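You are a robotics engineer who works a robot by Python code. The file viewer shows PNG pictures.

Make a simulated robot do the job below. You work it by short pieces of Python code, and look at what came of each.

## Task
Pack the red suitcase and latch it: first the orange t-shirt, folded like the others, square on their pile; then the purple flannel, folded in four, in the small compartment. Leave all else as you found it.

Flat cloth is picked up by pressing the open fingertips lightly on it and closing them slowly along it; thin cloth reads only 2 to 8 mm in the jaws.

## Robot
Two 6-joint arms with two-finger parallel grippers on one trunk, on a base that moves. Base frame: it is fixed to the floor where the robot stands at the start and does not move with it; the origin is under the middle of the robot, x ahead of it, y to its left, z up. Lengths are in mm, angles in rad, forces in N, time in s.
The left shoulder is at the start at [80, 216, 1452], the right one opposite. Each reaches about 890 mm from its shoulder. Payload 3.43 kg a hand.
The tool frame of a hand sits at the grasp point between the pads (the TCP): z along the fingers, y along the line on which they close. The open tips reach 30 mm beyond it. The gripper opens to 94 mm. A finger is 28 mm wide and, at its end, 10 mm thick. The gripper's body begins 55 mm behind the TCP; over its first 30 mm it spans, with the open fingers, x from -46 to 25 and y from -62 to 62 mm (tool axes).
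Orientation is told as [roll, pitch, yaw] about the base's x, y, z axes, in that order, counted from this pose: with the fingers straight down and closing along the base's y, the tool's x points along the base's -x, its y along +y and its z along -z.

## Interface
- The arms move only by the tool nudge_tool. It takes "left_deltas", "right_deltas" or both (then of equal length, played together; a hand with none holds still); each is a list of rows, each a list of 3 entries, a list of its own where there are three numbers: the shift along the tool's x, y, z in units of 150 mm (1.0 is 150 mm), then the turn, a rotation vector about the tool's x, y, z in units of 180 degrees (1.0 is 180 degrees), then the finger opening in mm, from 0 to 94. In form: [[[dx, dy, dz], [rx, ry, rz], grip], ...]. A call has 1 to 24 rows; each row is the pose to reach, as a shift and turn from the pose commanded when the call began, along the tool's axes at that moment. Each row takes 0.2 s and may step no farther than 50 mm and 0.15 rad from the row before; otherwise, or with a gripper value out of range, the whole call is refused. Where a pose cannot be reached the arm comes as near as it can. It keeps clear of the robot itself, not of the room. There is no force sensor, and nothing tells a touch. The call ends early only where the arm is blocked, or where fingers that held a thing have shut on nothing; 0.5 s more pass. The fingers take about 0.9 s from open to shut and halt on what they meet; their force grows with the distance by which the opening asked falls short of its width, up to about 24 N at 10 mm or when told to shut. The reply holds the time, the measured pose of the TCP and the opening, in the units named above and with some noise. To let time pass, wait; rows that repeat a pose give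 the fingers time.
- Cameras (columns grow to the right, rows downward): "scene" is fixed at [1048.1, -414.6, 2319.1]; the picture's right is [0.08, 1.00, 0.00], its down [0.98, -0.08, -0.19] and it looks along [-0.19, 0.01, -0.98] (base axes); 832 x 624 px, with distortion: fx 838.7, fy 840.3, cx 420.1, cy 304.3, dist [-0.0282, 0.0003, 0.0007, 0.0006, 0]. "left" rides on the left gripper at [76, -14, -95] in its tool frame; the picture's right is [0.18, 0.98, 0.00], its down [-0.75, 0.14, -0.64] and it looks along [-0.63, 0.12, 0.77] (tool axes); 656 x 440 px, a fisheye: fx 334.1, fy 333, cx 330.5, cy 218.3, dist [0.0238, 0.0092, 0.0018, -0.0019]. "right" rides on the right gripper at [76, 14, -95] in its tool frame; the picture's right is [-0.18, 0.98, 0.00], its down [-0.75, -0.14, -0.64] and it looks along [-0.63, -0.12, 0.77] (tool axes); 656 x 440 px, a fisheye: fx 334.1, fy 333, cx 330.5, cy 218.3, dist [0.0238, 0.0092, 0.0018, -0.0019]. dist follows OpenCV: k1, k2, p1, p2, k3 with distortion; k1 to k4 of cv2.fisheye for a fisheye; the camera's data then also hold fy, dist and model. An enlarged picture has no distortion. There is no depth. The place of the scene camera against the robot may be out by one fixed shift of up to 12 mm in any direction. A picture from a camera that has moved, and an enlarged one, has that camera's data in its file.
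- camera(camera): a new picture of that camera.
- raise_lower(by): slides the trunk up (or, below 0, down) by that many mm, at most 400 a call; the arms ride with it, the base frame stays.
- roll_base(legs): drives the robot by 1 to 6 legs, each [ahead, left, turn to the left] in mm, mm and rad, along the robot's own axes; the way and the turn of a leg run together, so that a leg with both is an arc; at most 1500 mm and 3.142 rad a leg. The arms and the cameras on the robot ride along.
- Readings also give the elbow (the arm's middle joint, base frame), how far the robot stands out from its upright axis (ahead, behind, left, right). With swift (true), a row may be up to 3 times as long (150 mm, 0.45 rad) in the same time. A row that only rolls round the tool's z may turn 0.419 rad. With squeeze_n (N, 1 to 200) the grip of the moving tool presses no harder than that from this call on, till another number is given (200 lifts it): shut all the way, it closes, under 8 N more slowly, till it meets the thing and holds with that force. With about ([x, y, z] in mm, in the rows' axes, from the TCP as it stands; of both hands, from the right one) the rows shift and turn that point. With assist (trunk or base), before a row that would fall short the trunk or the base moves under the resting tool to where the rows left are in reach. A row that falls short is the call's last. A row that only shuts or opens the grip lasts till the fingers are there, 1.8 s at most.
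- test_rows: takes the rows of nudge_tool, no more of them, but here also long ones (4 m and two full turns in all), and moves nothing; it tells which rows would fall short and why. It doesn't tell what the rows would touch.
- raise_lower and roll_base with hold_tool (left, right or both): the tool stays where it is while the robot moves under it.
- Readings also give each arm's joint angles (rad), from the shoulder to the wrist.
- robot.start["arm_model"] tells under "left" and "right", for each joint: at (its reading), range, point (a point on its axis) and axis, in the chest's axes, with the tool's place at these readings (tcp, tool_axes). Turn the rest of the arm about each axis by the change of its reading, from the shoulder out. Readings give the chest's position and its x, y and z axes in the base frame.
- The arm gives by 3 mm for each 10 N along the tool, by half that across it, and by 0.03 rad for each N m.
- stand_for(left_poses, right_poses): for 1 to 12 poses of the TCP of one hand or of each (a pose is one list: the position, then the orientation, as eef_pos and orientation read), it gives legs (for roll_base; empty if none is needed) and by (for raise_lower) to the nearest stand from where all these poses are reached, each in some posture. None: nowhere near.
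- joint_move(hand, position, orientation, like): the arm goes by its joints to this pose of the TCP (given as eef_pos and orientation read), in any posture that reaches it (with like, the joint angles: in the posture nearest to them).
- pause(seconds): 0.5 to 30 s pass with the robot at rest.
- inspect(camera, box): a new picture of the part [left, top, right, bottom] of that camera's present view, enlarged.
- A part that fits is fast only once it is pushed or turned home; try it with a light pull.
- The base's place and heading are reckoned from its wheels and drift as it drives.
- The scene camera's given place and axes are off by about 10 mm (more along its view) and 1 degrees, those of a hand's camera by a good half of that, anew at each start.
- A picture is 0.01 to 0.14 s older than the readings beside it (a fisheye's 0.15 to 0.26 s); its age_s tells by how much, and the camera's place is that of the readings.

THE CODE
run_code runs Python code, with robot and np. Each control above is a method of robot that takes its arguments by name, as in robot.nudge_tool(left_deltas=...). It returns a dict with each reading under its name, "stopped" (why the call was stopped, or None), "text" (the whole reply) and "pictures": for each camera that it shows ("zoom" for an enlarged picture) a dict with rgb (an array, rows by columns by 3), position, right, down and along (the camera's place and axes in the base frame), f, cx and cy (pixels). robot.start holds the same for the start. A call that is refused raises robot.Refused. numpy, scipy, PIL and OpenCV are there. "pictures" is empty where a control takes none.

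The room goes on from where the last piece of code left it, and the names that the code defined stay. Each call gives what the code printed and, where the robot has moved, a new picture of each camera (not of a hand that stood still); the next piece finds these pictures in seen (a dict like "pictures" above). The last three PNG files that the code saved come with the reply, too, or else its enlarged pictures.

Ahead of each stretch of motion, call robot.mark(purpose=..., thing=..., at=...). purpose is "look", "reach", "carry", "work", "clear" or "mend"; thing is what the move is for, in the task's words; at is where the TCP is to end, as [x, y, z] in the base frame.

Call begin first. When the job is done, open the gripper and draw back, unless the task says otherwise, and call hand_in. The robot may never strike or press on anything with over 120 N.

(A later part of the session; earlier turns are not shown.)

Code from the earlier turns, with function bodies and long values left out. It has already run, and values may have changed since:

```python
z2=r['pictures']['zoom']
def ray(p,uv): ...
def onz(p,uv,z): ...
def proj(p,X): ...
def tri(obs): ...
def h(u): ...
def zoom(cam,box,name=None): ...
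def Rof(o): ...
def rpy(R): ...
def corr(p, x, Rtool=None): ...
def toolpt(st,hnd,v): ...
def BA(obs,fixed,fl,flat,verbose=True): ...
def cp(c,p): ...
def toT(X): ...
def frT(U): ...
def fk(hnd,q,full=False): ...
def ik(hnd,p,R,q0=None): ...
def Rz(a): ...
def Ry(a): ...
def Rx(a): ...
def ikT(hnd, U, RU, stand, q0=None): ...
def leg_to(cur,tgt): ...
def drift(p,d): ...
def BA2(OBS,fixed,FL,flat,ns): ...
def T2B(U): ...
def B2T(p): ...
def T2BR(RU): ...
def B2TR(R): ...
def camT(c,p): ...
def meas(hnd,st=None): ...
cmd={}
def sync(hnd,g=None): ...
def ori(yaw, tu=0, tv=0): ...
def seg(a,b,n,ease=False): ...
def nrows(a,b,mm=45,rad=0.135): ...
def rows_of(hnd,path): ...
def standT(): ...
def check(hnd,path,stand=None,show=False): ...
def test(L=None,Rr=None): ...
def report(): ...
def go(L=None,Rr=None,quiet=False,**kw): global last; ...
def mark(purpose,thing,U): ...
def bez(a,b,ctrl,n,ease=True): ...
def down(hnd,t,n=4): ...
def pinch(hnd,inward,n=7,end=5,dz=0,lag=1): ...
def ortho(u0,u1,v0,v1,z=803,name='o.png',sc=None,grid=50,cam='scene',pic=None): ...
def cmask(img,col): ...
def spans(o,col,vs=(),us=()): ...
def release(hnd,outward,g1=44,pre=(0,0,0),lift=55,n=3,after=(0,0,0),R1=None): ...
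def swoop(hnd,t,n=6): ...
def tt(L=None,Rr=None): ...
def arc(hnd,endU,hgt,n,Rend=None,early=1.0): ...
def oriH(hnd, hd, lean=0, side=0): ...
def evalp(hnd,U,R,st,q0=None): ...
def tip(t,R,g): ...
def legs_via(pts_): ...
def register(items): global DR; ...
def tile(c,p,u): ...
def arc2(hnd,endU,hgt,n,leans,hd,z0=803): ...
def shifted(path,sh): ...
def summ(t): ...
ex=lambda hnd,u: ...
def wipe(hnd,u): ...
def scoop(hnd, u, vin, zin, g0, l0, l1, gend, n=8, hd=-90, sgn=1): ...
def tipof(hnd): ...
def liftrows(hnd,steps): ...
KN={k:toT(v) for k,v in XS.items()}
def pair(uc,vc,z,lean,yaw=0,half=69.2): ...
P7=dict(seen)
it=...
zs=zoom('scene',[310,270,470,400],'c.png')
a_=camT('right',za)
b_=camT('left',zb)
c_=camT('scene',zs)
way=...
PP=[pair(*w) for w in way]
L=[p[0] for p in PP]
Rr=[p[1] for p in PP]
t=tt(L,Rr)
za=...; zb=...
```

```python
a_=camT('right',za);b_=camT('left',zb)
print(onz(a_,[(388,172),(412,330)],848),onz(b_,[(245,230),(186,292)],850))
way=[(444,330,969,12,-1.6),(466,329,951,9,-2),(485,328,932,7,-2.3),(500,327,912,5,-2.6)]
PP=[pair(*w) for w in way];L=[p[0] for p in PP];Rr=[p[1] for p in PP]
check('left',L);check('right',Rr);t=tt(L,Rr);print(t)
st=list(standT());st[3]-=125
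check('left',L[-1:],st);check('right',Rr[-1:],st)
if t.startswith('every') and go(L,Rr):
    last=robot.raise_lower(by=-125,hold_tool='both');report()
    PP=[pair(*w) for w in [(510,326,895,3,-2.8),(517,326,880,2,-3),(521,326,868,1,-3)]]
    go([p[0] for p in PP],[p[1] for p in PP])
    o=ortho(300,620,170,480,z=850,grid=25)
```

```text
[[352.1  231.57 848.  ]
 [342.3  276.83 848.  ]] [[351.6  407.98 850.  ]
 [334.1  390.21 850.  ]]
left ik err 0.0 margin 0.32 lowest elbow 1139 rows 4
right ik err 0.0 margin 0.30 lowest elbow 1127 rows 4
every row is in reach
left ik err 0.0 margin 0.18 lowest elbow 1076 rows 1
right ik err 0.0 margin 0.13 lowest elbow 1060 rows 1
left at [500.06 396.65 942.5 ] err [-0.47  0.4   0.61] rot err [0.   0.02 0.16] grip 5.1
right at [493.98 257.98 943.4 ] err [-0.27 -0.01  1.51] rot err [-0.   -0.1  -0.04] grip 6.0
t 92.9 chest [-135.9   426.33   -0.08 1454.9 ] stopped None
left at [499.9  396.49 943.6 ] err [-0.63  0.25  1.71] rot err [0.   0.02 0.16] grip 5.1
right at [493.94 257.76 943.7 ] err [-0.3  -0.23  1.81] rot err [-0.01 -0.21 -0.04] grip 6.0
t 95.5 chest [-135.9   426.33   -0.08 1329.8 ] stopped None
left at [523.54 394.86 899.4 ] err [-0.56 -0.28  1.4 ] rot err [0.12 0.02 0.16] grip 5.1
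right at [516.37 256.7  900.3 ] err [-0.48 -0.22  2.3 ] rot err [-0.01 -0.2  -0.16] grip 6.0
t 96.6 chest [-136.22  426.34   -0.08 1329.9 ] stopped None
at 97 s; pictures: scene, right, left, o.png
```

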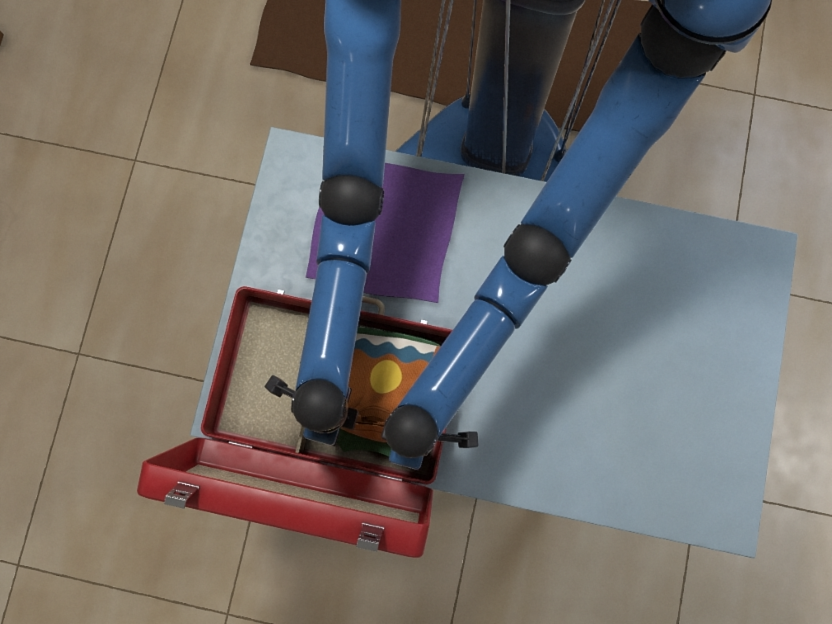

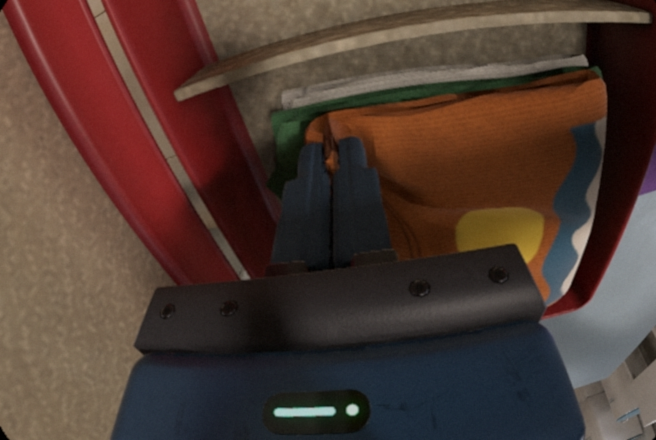

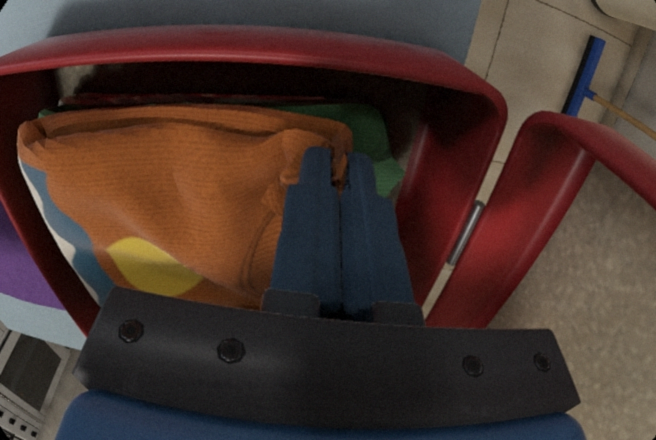

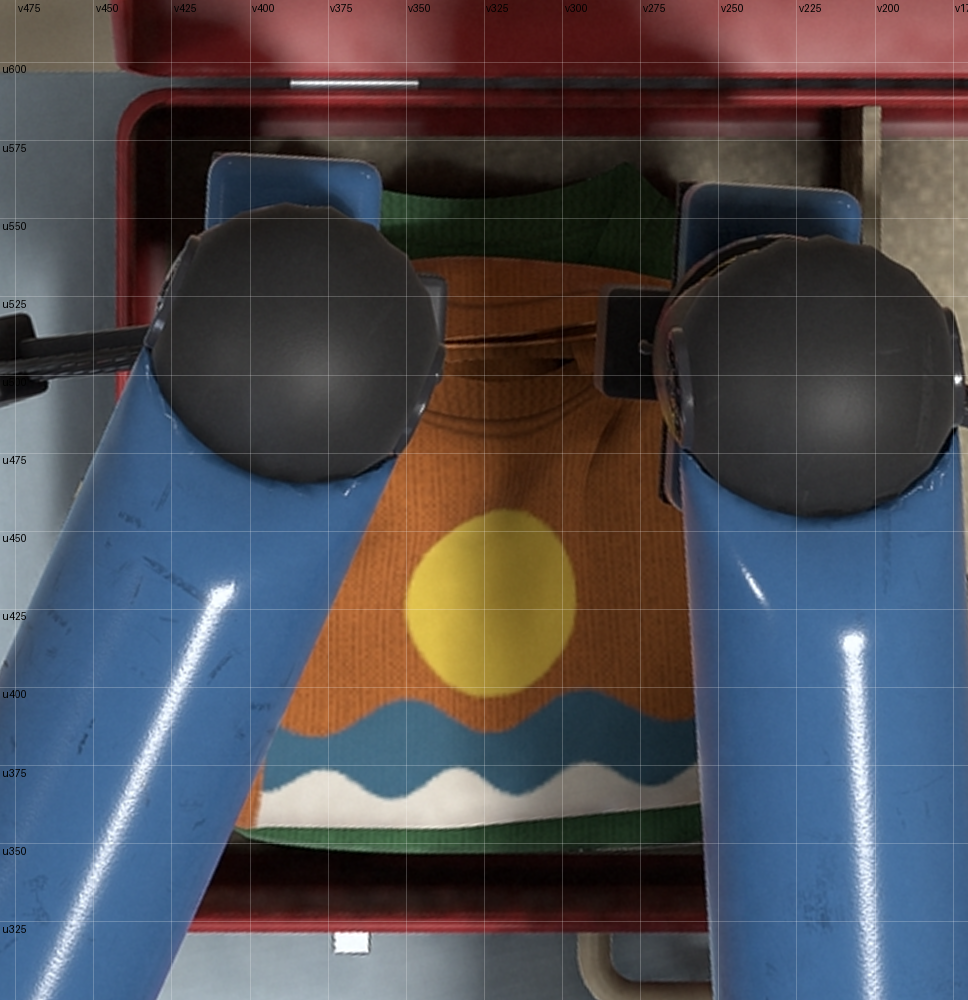

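```python
def pairg(uc,vc,z,lean,yaw,g):
    a,b=pair(uc,vc,z,lean,yaw);return (a[0],a[1],g),(b[0],b[1],g)
way=[(517,326,861,0,-3,0),(512,326,857,0,-3,0),(512,326,857,0,-3,14),(516,326,857,0,-2.5,24),(523,326,857,1,-2,28),(533,326,856,2,-1.5,28),(544,326,856,3,-1,26),(553,326,857,4,-1,24),(555,326,868,5,-1,24),(548,326,892,8,-1,24),(525,326,915,12,-1,24),(490,326,925,16,-1,24)]
PP=[pairg(*w) for w in way];L=[p[0] for p in PP];Rr=[p[1] for p in PP]
check('left',L);check('right',Rr);t=tt(L,Rr);print(t)
if t.startswith('every'):
    mark('clear','orange t-shirt',(490,325,955));go(L,Rr)
    za=zoom('right',[200,20,500,300],'a.png');zb=zoom('left',[160,30,460,310],'b.png')
    o=ortho(300,620,170,480,z=850,grid=25)
```

```text
left ik err 0.0 margin 0.23 lowest elbow 1042 rows 12
right ik err 0.0 margin 0.21 lowest elbow 1029 rows 12
every row is in reach
left at [481.41 395.17 955.2 ] err [-1.53 -0.16  1.36] rot err [-0.17  0.02  0.05] grip 24.3
right at [479.36 256.98 955.6 ] err [-1.16  0.02  1.76] rot err [ 0.11 -0.1  -0.15] grip 23.4
t 104.3 chest [-135.68  426.29   -0.08 1329.8 ] stopped None
at 104 s; pictures: scene, right, left, a.png, b.png, o.png
```

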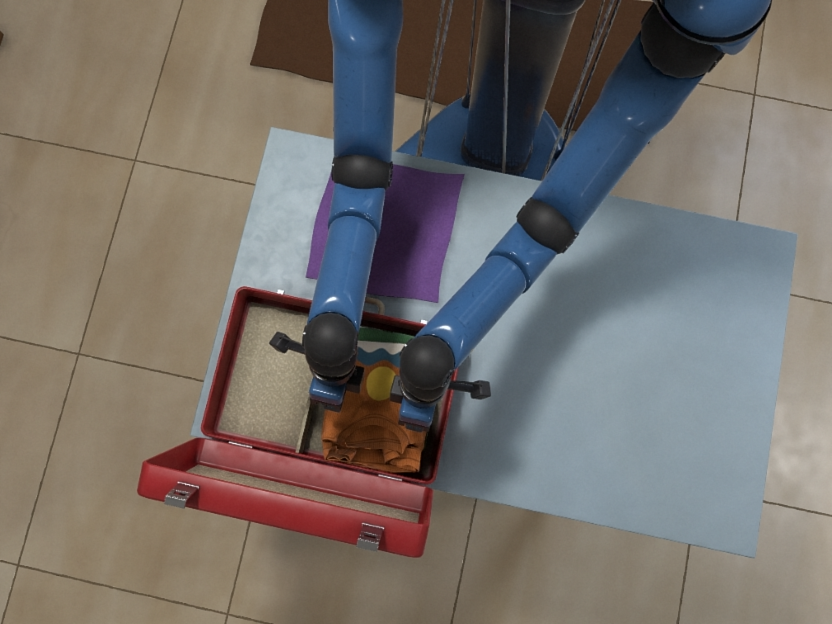

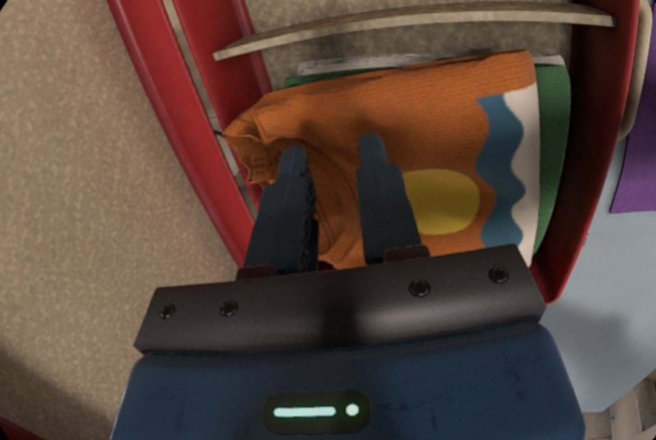

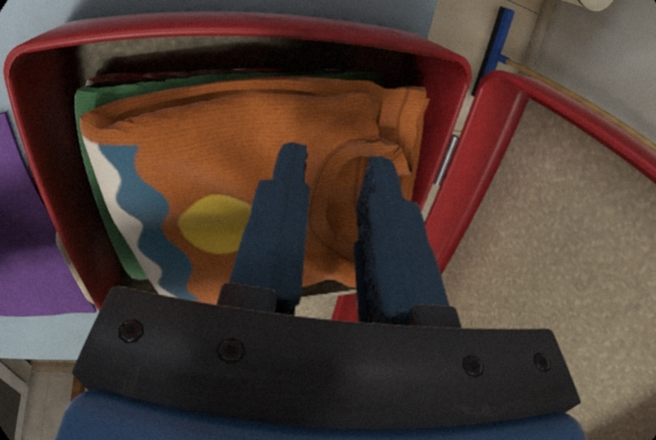

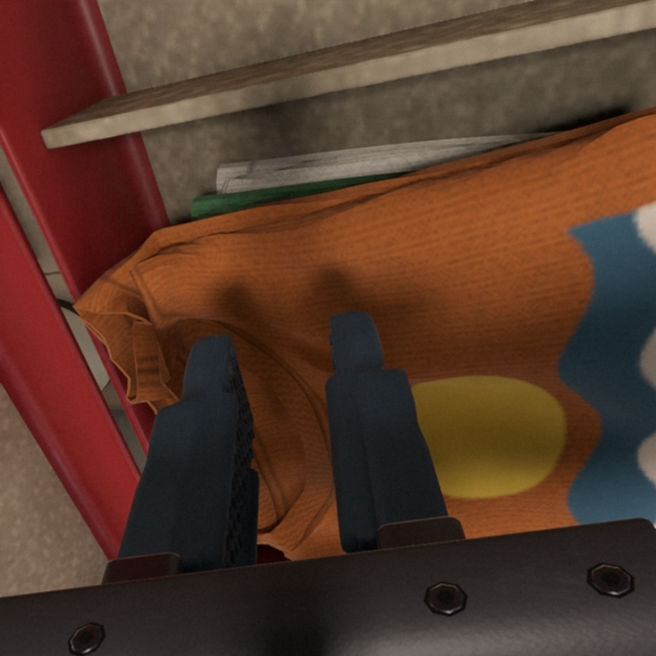

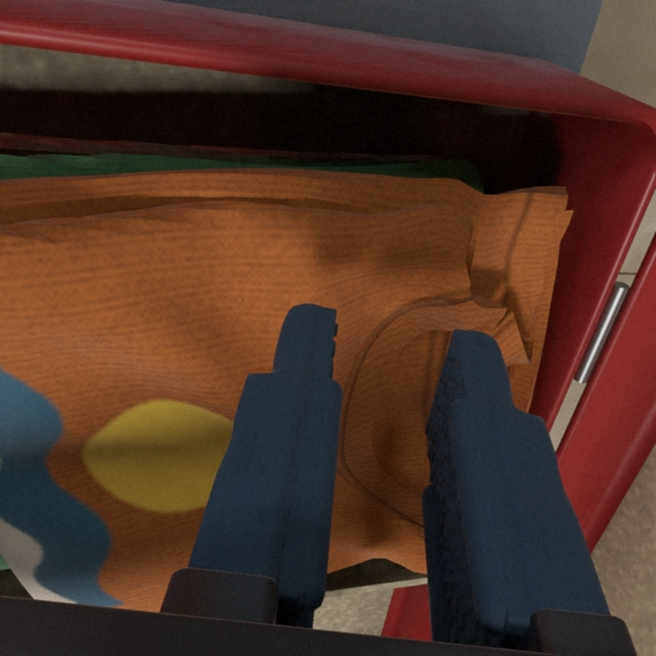

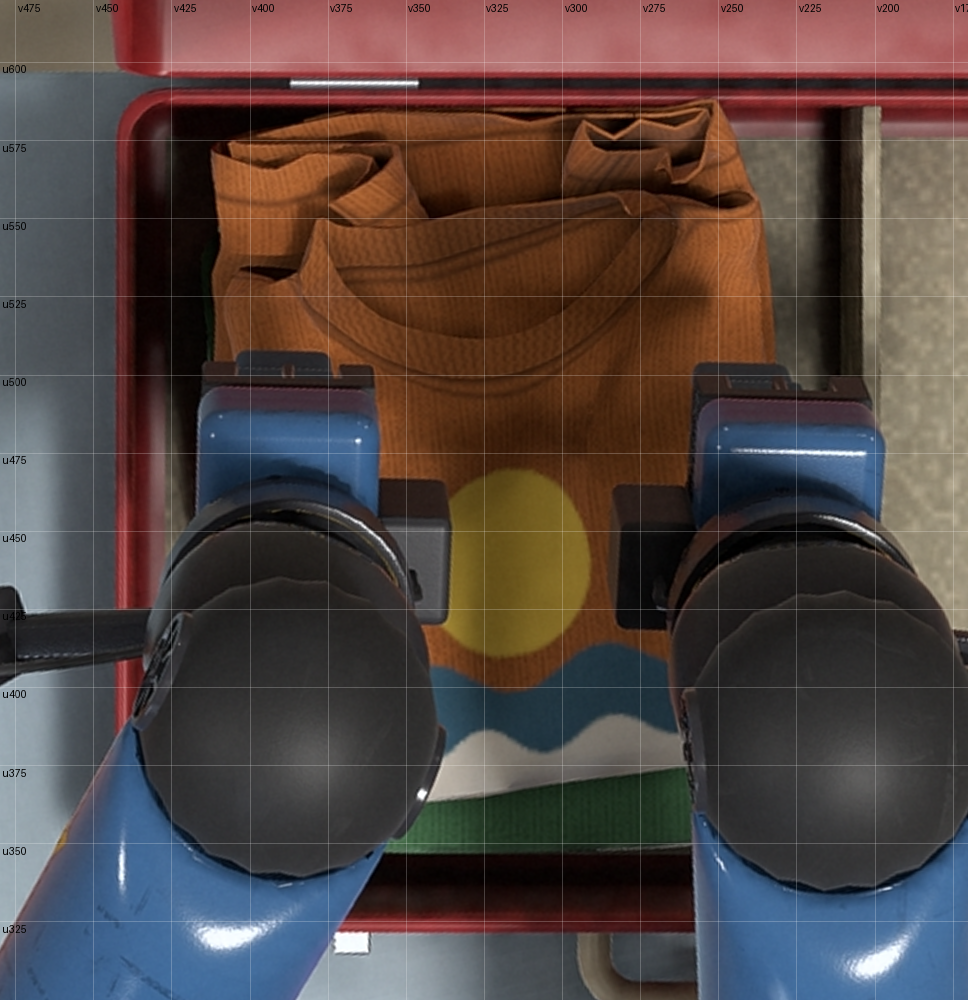

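```python
P8=dict(seen)
zr=zoom('right',[380,10,640,290]);zl=zoom('left',[30,40,300,320])
o1=ortho(320,600,200,440,z=850,cam='right',pic=P8['right'],name='a.png',grid=25,sc=3)
o2=ortho(320,600,200,440,z=850,cam='left',pic=P8['left'],name='b.png',grid=25,sc=3)
zs=zoom('scene',[310,400,440,490],'c.png')
```

```text
at 104 s; pictures: a.png, b.png, c.png
```

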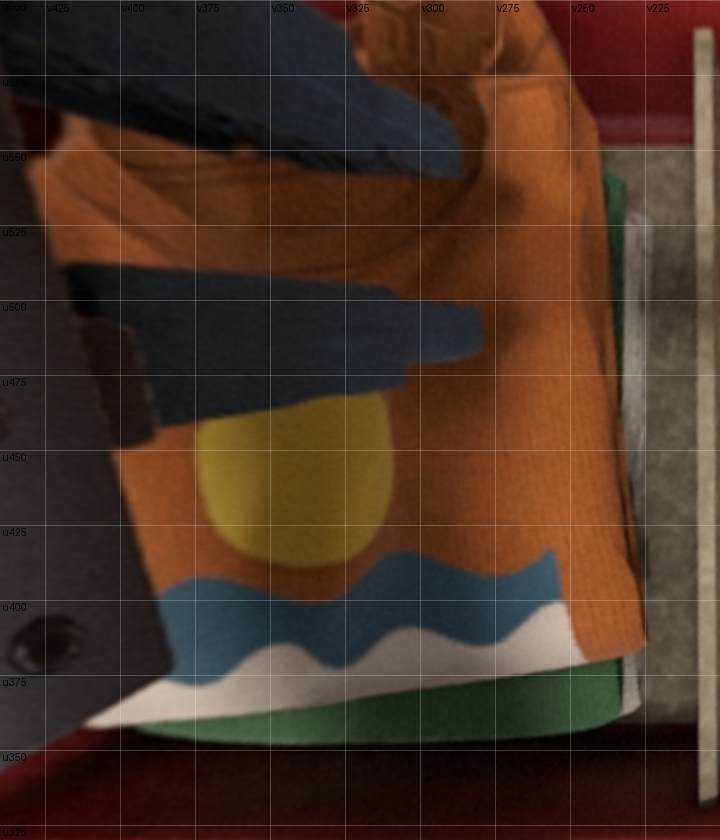

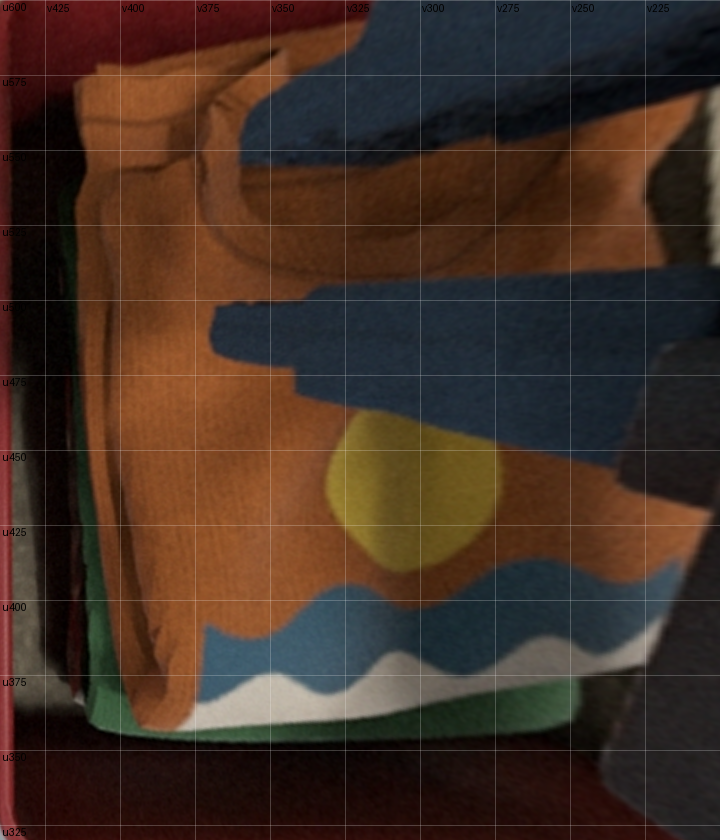

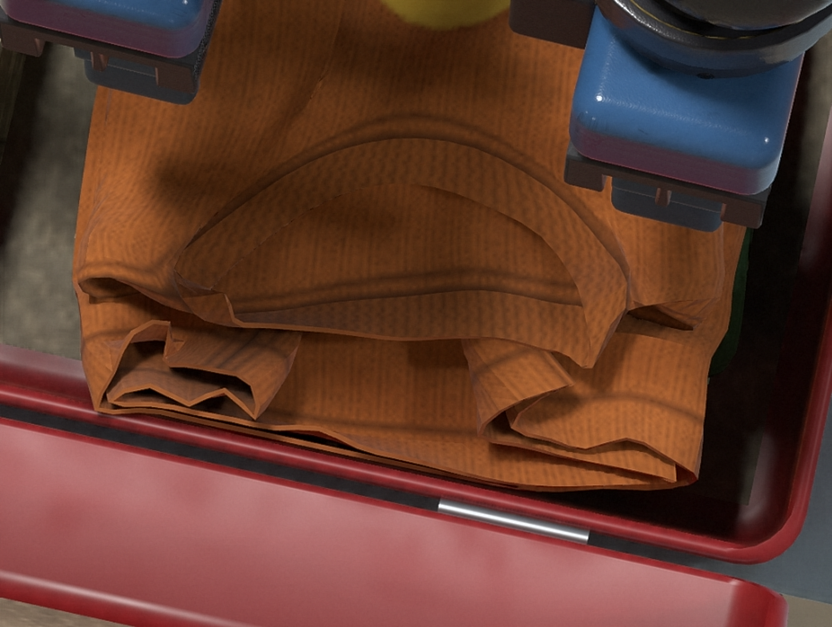

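```python
def o2uv(o,px): return np.array([o['u1']-(px[1]+.5)/o['sc'],o['v1']-(px[0]+.5)/o['sc']])
cr=camT('right',P8['right']);cl=camT('left',P8['left'])
def tri_o(pr,pl):
    a=np.r_[o2uv(o1,pr),850];b=np.r_[o2uv(o2,pl),850]
    return tri([(cr,proj(cr,a)[0]),(cl,proj(cl,b)[0])])
for k,(pr,pl) in dict(sunbottom=((303,566),(408,571)),crest1=((203,577),(347,585)),crest2=((408,552),(540,560)),white1=((285,644),(398,652)),white2=((412,627),(548,637)),sunL=((196,460),(327,480)),sunR=((394,460),(502,480))).items(): print(k,tri_o(pr,pl))
cs=camT('scene',zs);a_=camT('right',za);b_=camT('left',zb)
for k,o_ in dict(hemR=[(a_,(75,305)),(cs,(97,411))],shR=[(a_,(135,268)),(cs,(80,285))],hemL=[(b_,(567,190)),(cs,(697,483))],collarL=[(b_,(507,310)),(cs,(590,366))],shL=[(b_,(470,222)),(cs,(695,328))],neckL=[(b_,(470,297)),(cs,(627,310))]).items(): print(k,tri(o_))
```

```text
sunbottom (array([413.46, 322.14, 870.55]), [0.051859094927993295, 0.05185909492814016])
crest1 (array([410.91, 345.52, 877.31]), [0.19747878052037335, 0.19747878052035903])
crest2 (array([417.76, 287.95, 874.91]), [0.34279659888777436, 0.34279659888786174])
white1 (array([390.19, 326.41, 871.98]), [0.301849577177522, 0.30184957717768646])
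white2 (array([395.85, 286.43, 875.54]), [0.45337749556877016, 0.45337749556867796])
sunL (array([442.74, 349.57, 875.31]), [2.2297743395667675, 2.2297743395667418])
sunR (array([442.81, 294.62, 871.07]), [2.415483574660682, 2.415483574660739])
hemR (array([587.36, 255.64, 875.93]), [1.2789375572407282, 1.2789375572406672])
shR (array([556.26, 243.84, 875.58]), [1.4496257882293633, 1.4496257882294281])
hemL (array([573.93, 413.3 , 849.56]), [0.5580770823579622, 0.558077082358089])
collarL (array([550.49, 379.8 , 872.74]), [1.1501450044404844, 1.150145004440561])
shL (array([534.6 , 404.58, 861.58]), [0.8480608807165606, 0.8480608807166976])
neckL (array([534.07, 386.05, 875.56]), [0.7880969764269005, 0.7880969764269607])
at 104 s; pictures: none, as the robot has not moved
```

```python
tl=tip((371,376,848.5),oriH('left',3,4),38);tr=tip((389,246,847),oriH('right',8,9),38)
def via(hnd,t,h=38,n=5):
    a=cmd[hnd];mid=(t[0]+[0,0,h],t[1],t[2]);return bez(a,mid,(t[0][0]+10,t[0][1],a[0][2]),n,ease=False)+seg(mid,t,3)
L=via('left',tl);Rr=via('right',tr)
check('left',L);check('right',Rr);t=tt(L,Rr);print(t)
if t.startswith('every'):
    mark('mend','orange t-shirt',tl[0]);go(L,Rr)
    za=zoom('right',[230,50,450,260],'a.png');zb=zoom('left',[220,60,440,270],'b.png')
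```

```text
left ik err 0.0 margin 0.02 lowest elbow 1004 rows 8
right ik err 0.0 margin 0.06 lowest elbow 987 rows 8
every row is in reach
left at [366.58 375.06 883.3 ] err [-2.33 -0.84  4.87] rot err [ 0.03 -0.53  0.06] grip 38.4
right at [382.55 245.75 881.3 ] err [-1.8   0.4   4.67] rot err [-0.03 -0.64 -0.27] grip 37.8
t 106.4 chest [-137.98  426.65   -0.08 1330.1 ] stopped None
at 106 s; pictures: scene, right, left, a.png, b.png
```

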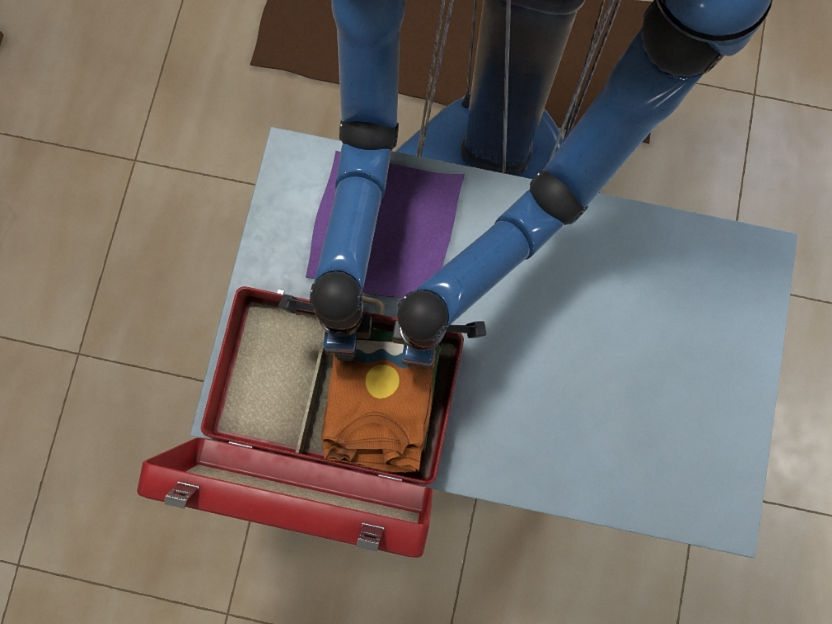

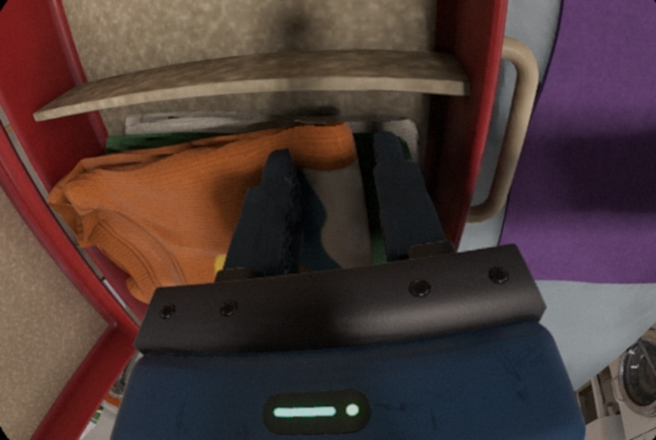

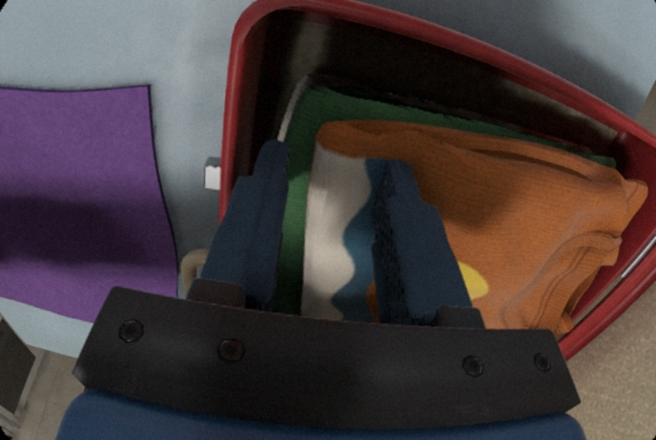

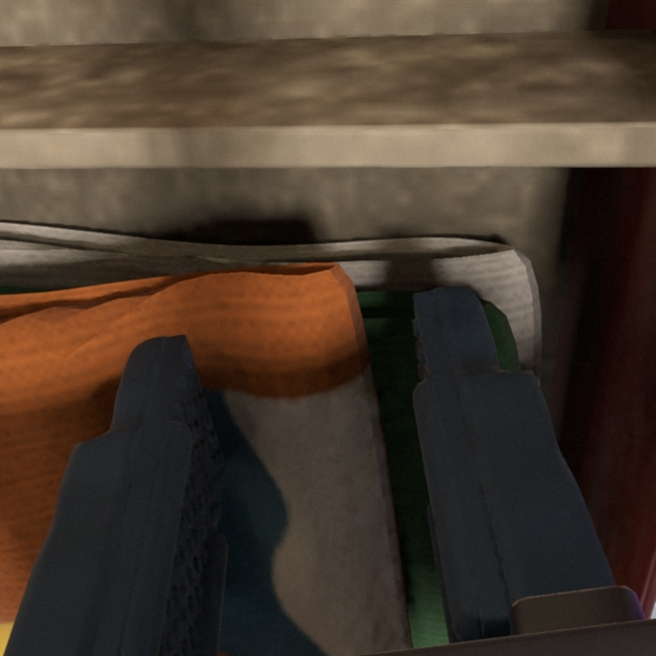

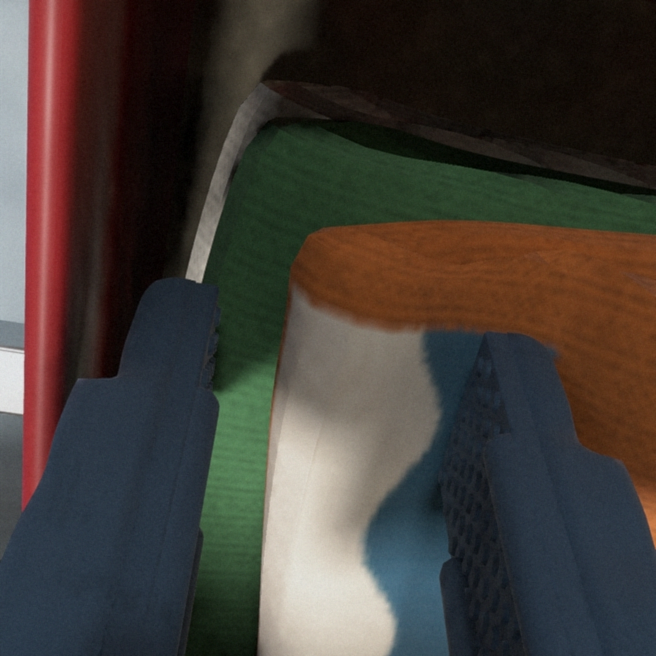

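```python
def innertip(hnd,hd,l):
    p,R,g=cmd[hnd];return p+R[:,2]*30+(Rz(np.radians(hd))@Ry(-np.radians(l)))[:,0]*g/2
il=innertip('left',3,4);ir=innertip('right',8,9);print(il,ir)
SL=scoop('left',il[0]+1,il[1],il[2]+1.5,38,4,14,9,n=7,hd=3);SR=scoop('right',ir[0]+1,ir[1],ir[2]+1.5,38,9,18,9,n=7,hd=8)
t=tt(SL[1:],SR[1:]);print(t)
if t.startswith('every'):
    mark('mend','orange t-shirt',SL[-1][0]);go(SL[1:],SR[1:])
    za=zoom('right',[230,50,450,260],'a.png');zb=zoom('left',[220,60,440,270],'b.png')
    o=ortho(300,620,170,480,z=860,grid=25)
```

```text
[389.93 376.99 849.83] [407.58 248.61 849.97]
every row is in reach
left at [375.22 375.85 883.5 ] err [-4.1  -0.54  4.15] rot err [-0.11 -0.1   0.06] grip 8.4
right at [392.03 247.21 882.7 ] err [-3.13  0.48  4.09] rot err [ 0.13 -0.09 -0.04] grip 7.5
t 108.1 chest [-138.59  426.58   -0.08 1329.8 ] stopped None
at 109 s; pictures: scene, right, left, a.png, b.png, o.png
```

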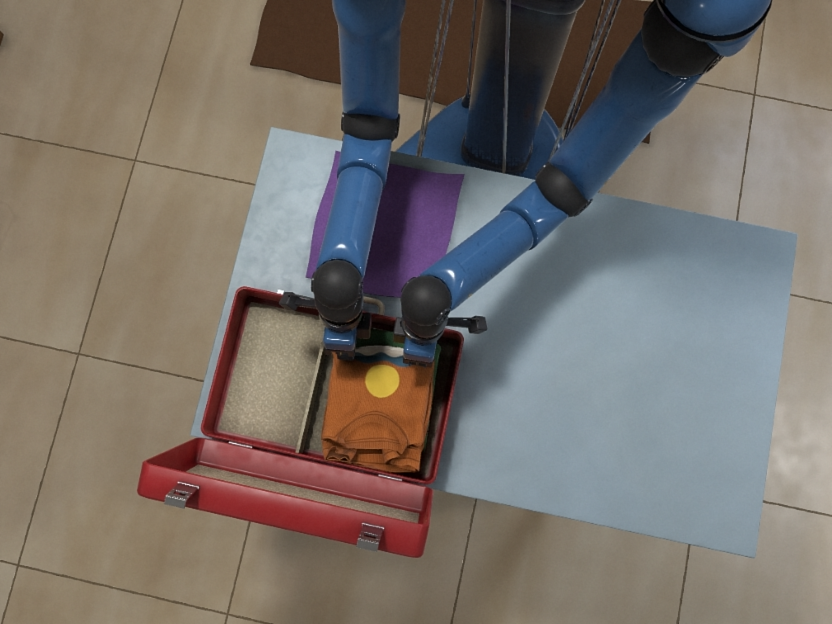

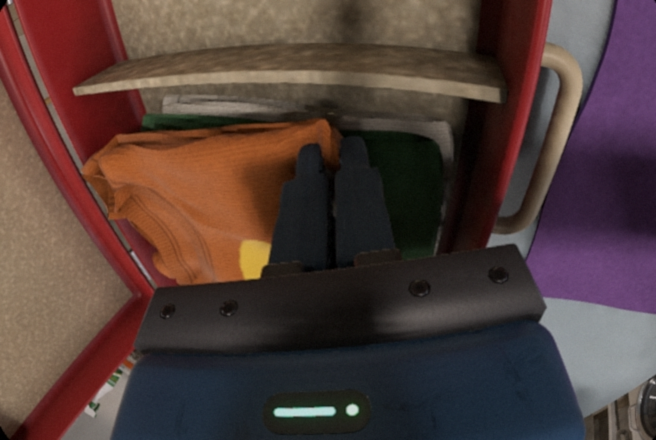

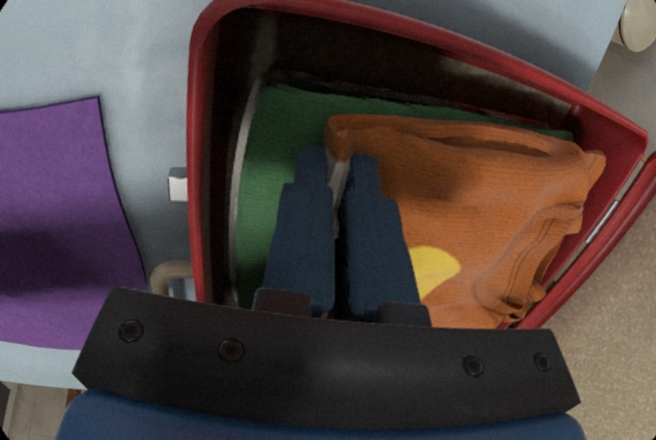

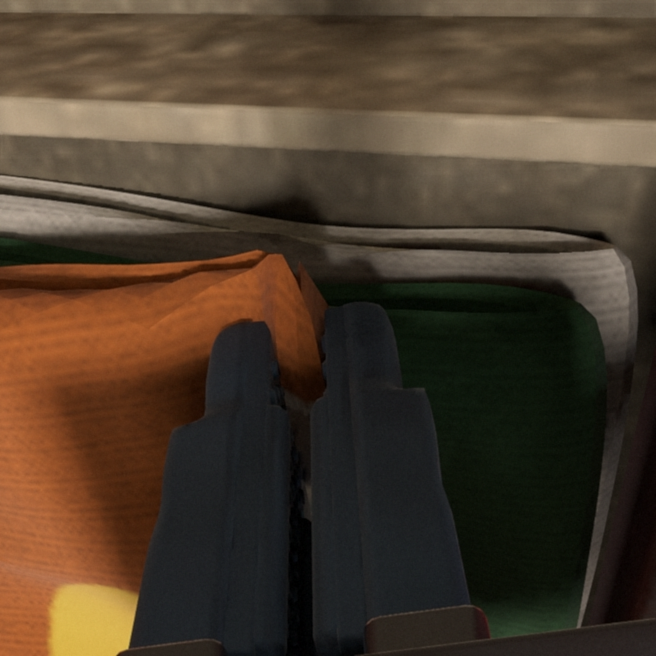

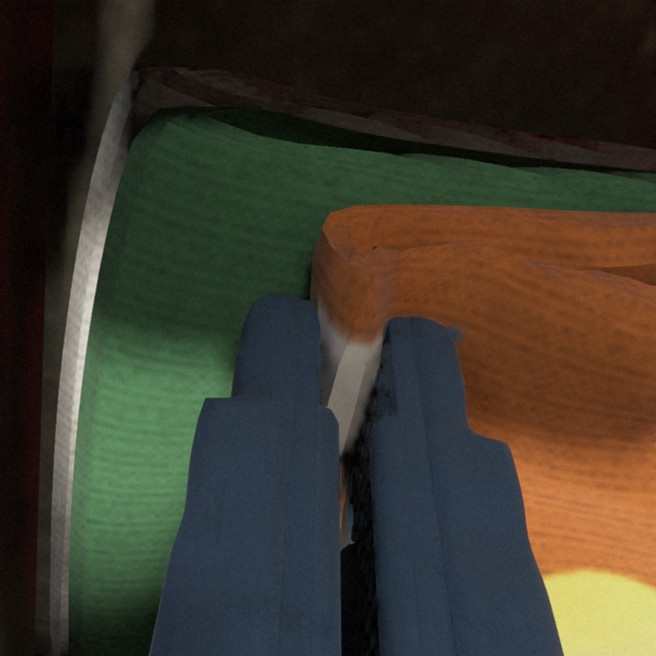

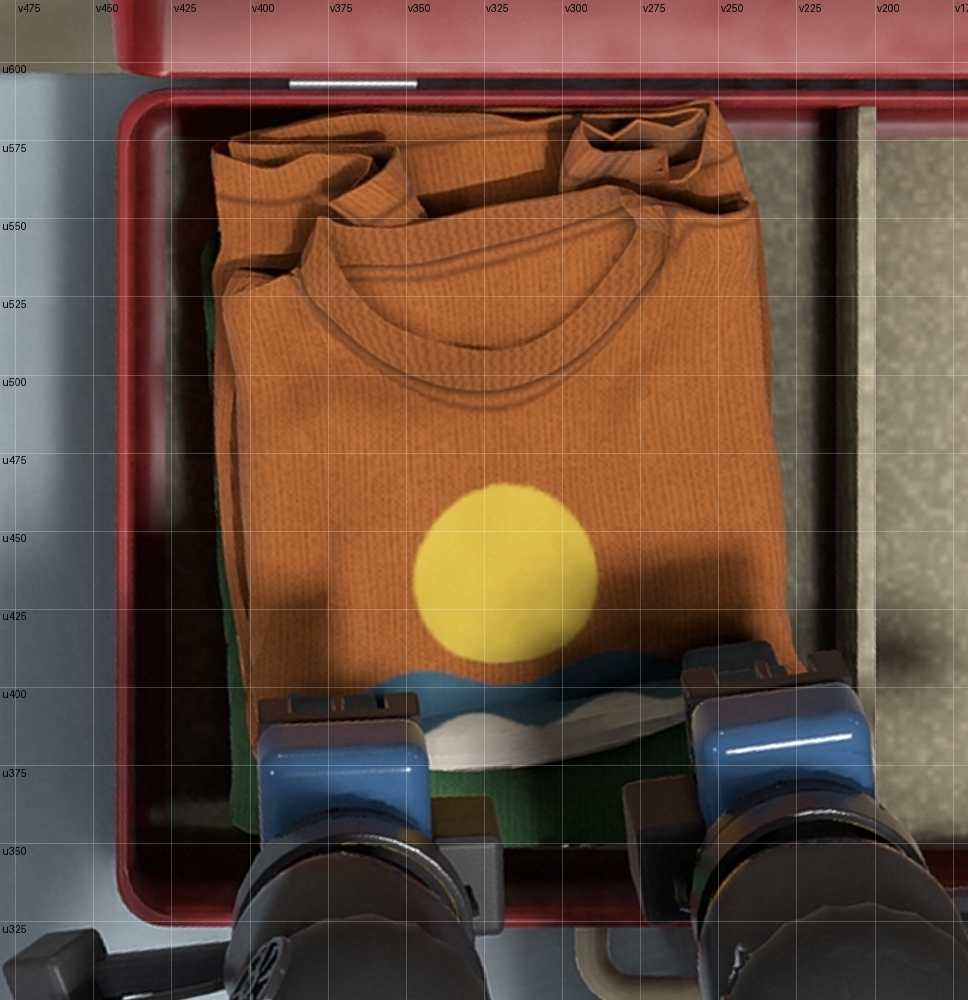

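```python
l0=tipof('left');r0=tipof('right');print(l0,r0)
def dragrows(hnd,t0,d,y0,y1,le0,le1,n=6,lift=12):
    out=[tip(t0+[0,0,lift*0.8],oriH(hnd,y0,le0),0)]
    for i in range(1,n+1):
        k=i/n;out.append(tip(t0+np.array([d[0]*k,d[1]*k,lift]),oriH(hnd,y0+(y1-y0)*k,le0+(le1-le0)*k),0))
    return out
L=dragrows('left',l0,(-22,11),3,0,14,9);Rr=dragrows('right',r0,(-40,10),8,0,18,9)
check('left',L);check('right',Rr);t=tt(L,Rr);print(t)
if t.startswith('every'):
    mark('mend','orange t-shirt',L[-1][0]);go(L,Rr)
    o=ortho(300,620,170,480,z=860,grid=25)
```

```text
[386.57 376.76 850.24] [404.35 248.02 850.08]
left ik err 0.0 margin 0.13 lowest elbow 994 rows 7
right ik err 0.0 margin 0.12 lowest elbow 982 rows 7
every row is in reach
left at [358.59 387.91 893.3 ] err [-1.28  0.15  1.43] rot err [-0.29  0.   -0.15] grip 7.8
right at [358.83 258.53 893.1 ] err [-0.82  0.51  1.39] rot err [ 0.17 -0.11  0.16] grip 7.2
t 114.6 chest [-135.97  426.21   -0.08 1329.8 ] stopped None
at 115 s; pictures: scene, right, left, o.png
```

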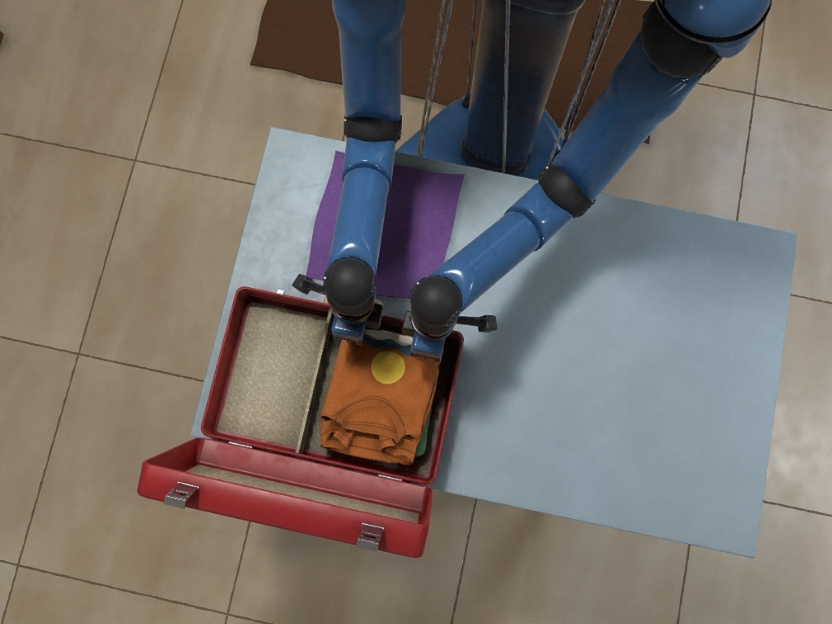

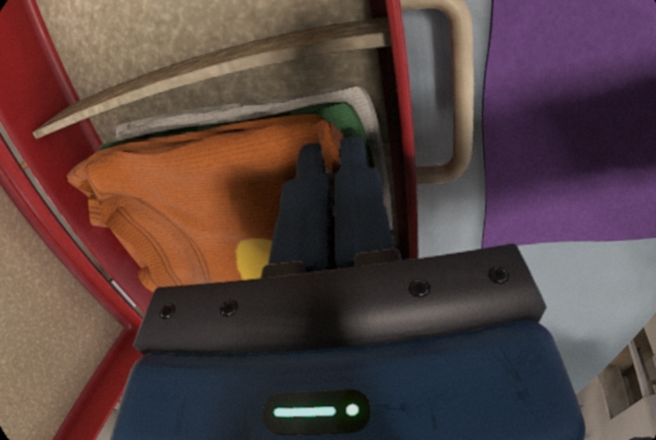

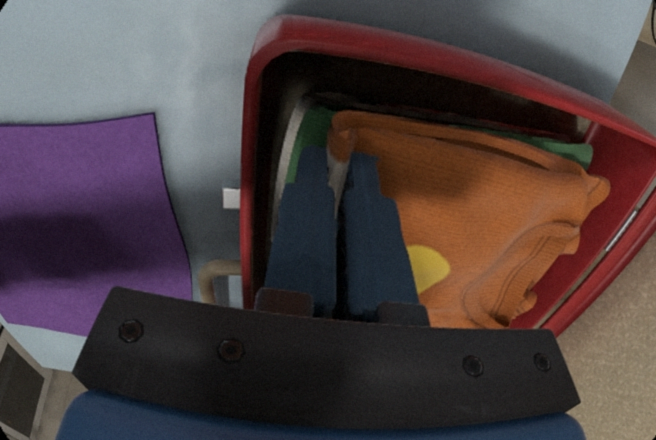

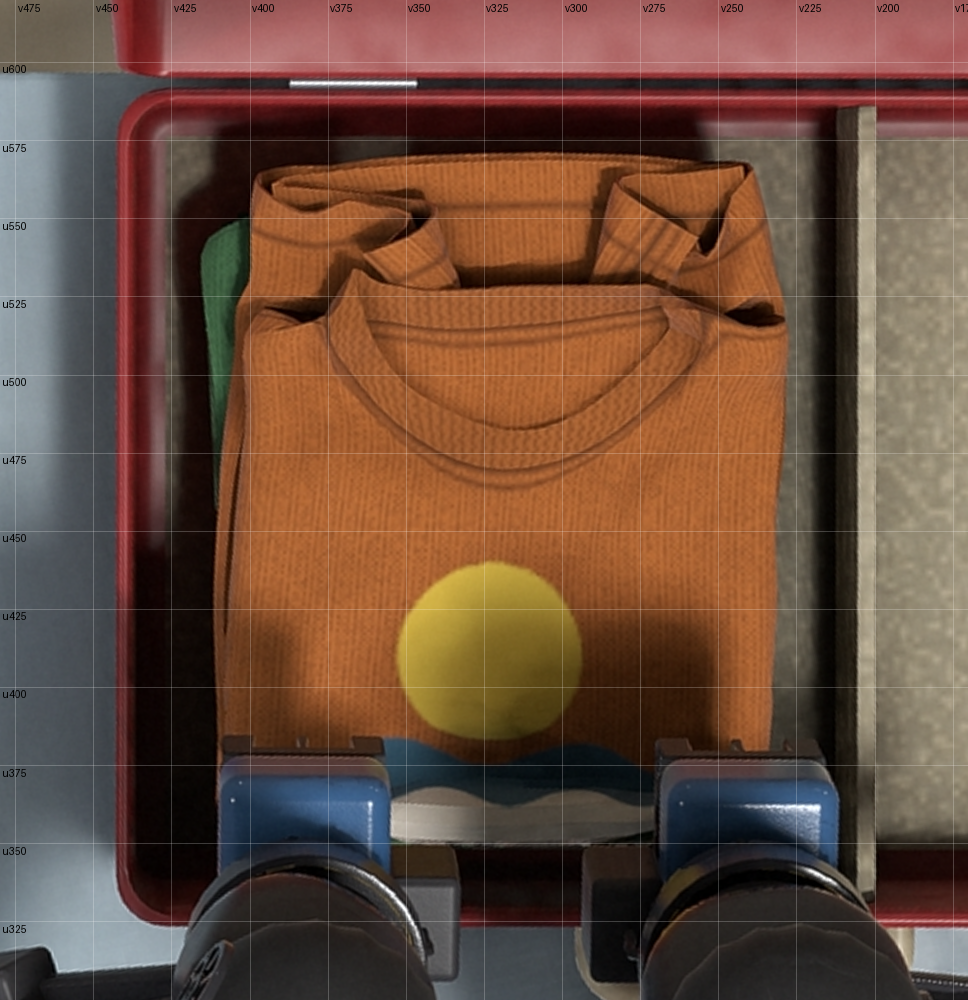

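```python
l0=tipof('left');r0=tipof('right')
def rel1(hnd,t0,du,dv):
    O=lambda l:oriH(hnd,0,l);t1=t0+[du,dv,0]
    return [tip(t0+[du/2,dv/2,0],O(6),0),tip(t1,O(3),0),tip(t1+[0,0,-5],O(3),0),tip(t1+[0,0,-5],O(3),14),tip(t1+[4,0,-5],O(3),24),tip(t1+[9,0,-5],O(3),32),tip(t1+[13,0,-3],O(3),34),tip(t1+[15,0,12],O(4),34),tip(t1+[24,0,34],O(5),34)]
L=rel1('left',l0,-14,0);Rr=rel1('right',r0,-10,0)
tl=tip((470,388,900),oriH('left',0,2),34);tr=tip((470,250,900),oriH('right',0,2),34)
L+=seg(L[-1],tl,3);Rr+=seg(Rr[-1],tr,3)
check('left',L);check('right',Rr);t=tt(L,Rr);print(t)
if t.startswith('every'):
    mark('mend','orange t-shirt',L[-1][0]);go(L,Rr)
    o=ortho(300,620,170,480,z=860,grid=25)
    za=zoom('right',[200,50,420,260],'a.png');zb=zoom('left',[250,60,470,270],'b.png')
```

```text
left ik err 0.0 margin 0.00 lowest elbow 995 rows 12
right ik err 5.3 margin 0.00 lowest elbow 983 rows 12
right hand would fall short: row 9 (row 9: joint 5 at its end (1 is at the shoulder); short by 13.0 mm and 0.0 rad; another posture of the arm reaches the last pose; with assist the robot looks for a place from which the rows are in reach)
at 118 s; pictures: scene
```

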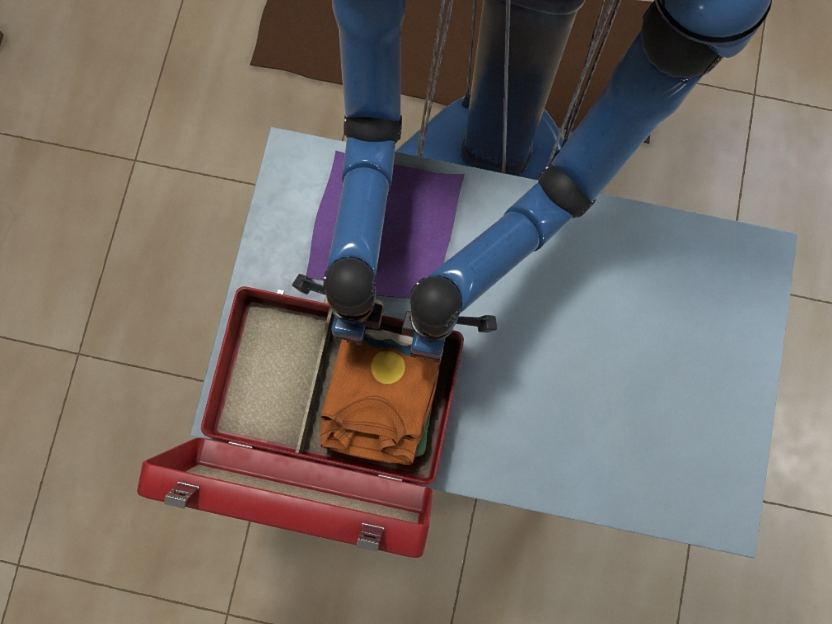

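```python
def rel1(hnd,t0,du,dv):
    O=lambda l:oriH(hnd,0,l);t1=t0+[du,dv,0]
    return [tip(t0+[du/2,dv/2,0],O(6),0),tip(t1,O(4),0),tip(t1+[0,0,-5],O(4),0),tip(t1+[0,0,-5],O(4),14),tip(t1+[4,0,-5],O(4),24),tip(t1+[9,0,-5],O(4),32),tip(t1+[13,0,-3],O(5),34),tip(t1+[17,0,12],O(8),34),tip(t1+[26,0,32],O(12),34)]
L=rel1('left',l0,-14,0);Rr=rel1('right',r0,-10,0)
tl=tip((470,388,897),oriH('left',0,4),34);tr=tip((470,250,897),oriH('right',0,4),34)
L+=seg(L[-1],tl,3);Rr+=seg(Rr[-1],tr,3)
check('left',L);check('right',Rr);t=tt(L,Rr);print(t)
if t.startswith('every'):
    mark('mend','orange t-shirt',L[-1][0]);go(L,Rr)
    o=ortho(300,620,170,480,z=860,grid=25)
    za=zoom('right',[200,50,420,260],'a.png');zb=zoom('left',[250,60,470,270],'b.png')
```

```text
left ik err 0.0 margin 0.06 lowest elbow 995 rows 12
right ik err 0.0 margin 0.03 lowest elbow 983 rows 12
every row is in reach
left at [466.92 387.74 927.2 ] err [-0.98 -0.26  0.27] rot err [ 0.11 -0.13 -0.03] grip 35.1
right at [467.89 249.6  927.5 ] err [-0.02 -0.4   0.57] rot err [ 0.11 -0.01 -0.06] grip 32.4
t 125.6 chest [-135.22  426.12   -0.08 1329.8 ] stopped None
at 126 s; pictures: scene, right, left, o.png, a.png, b.png
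```

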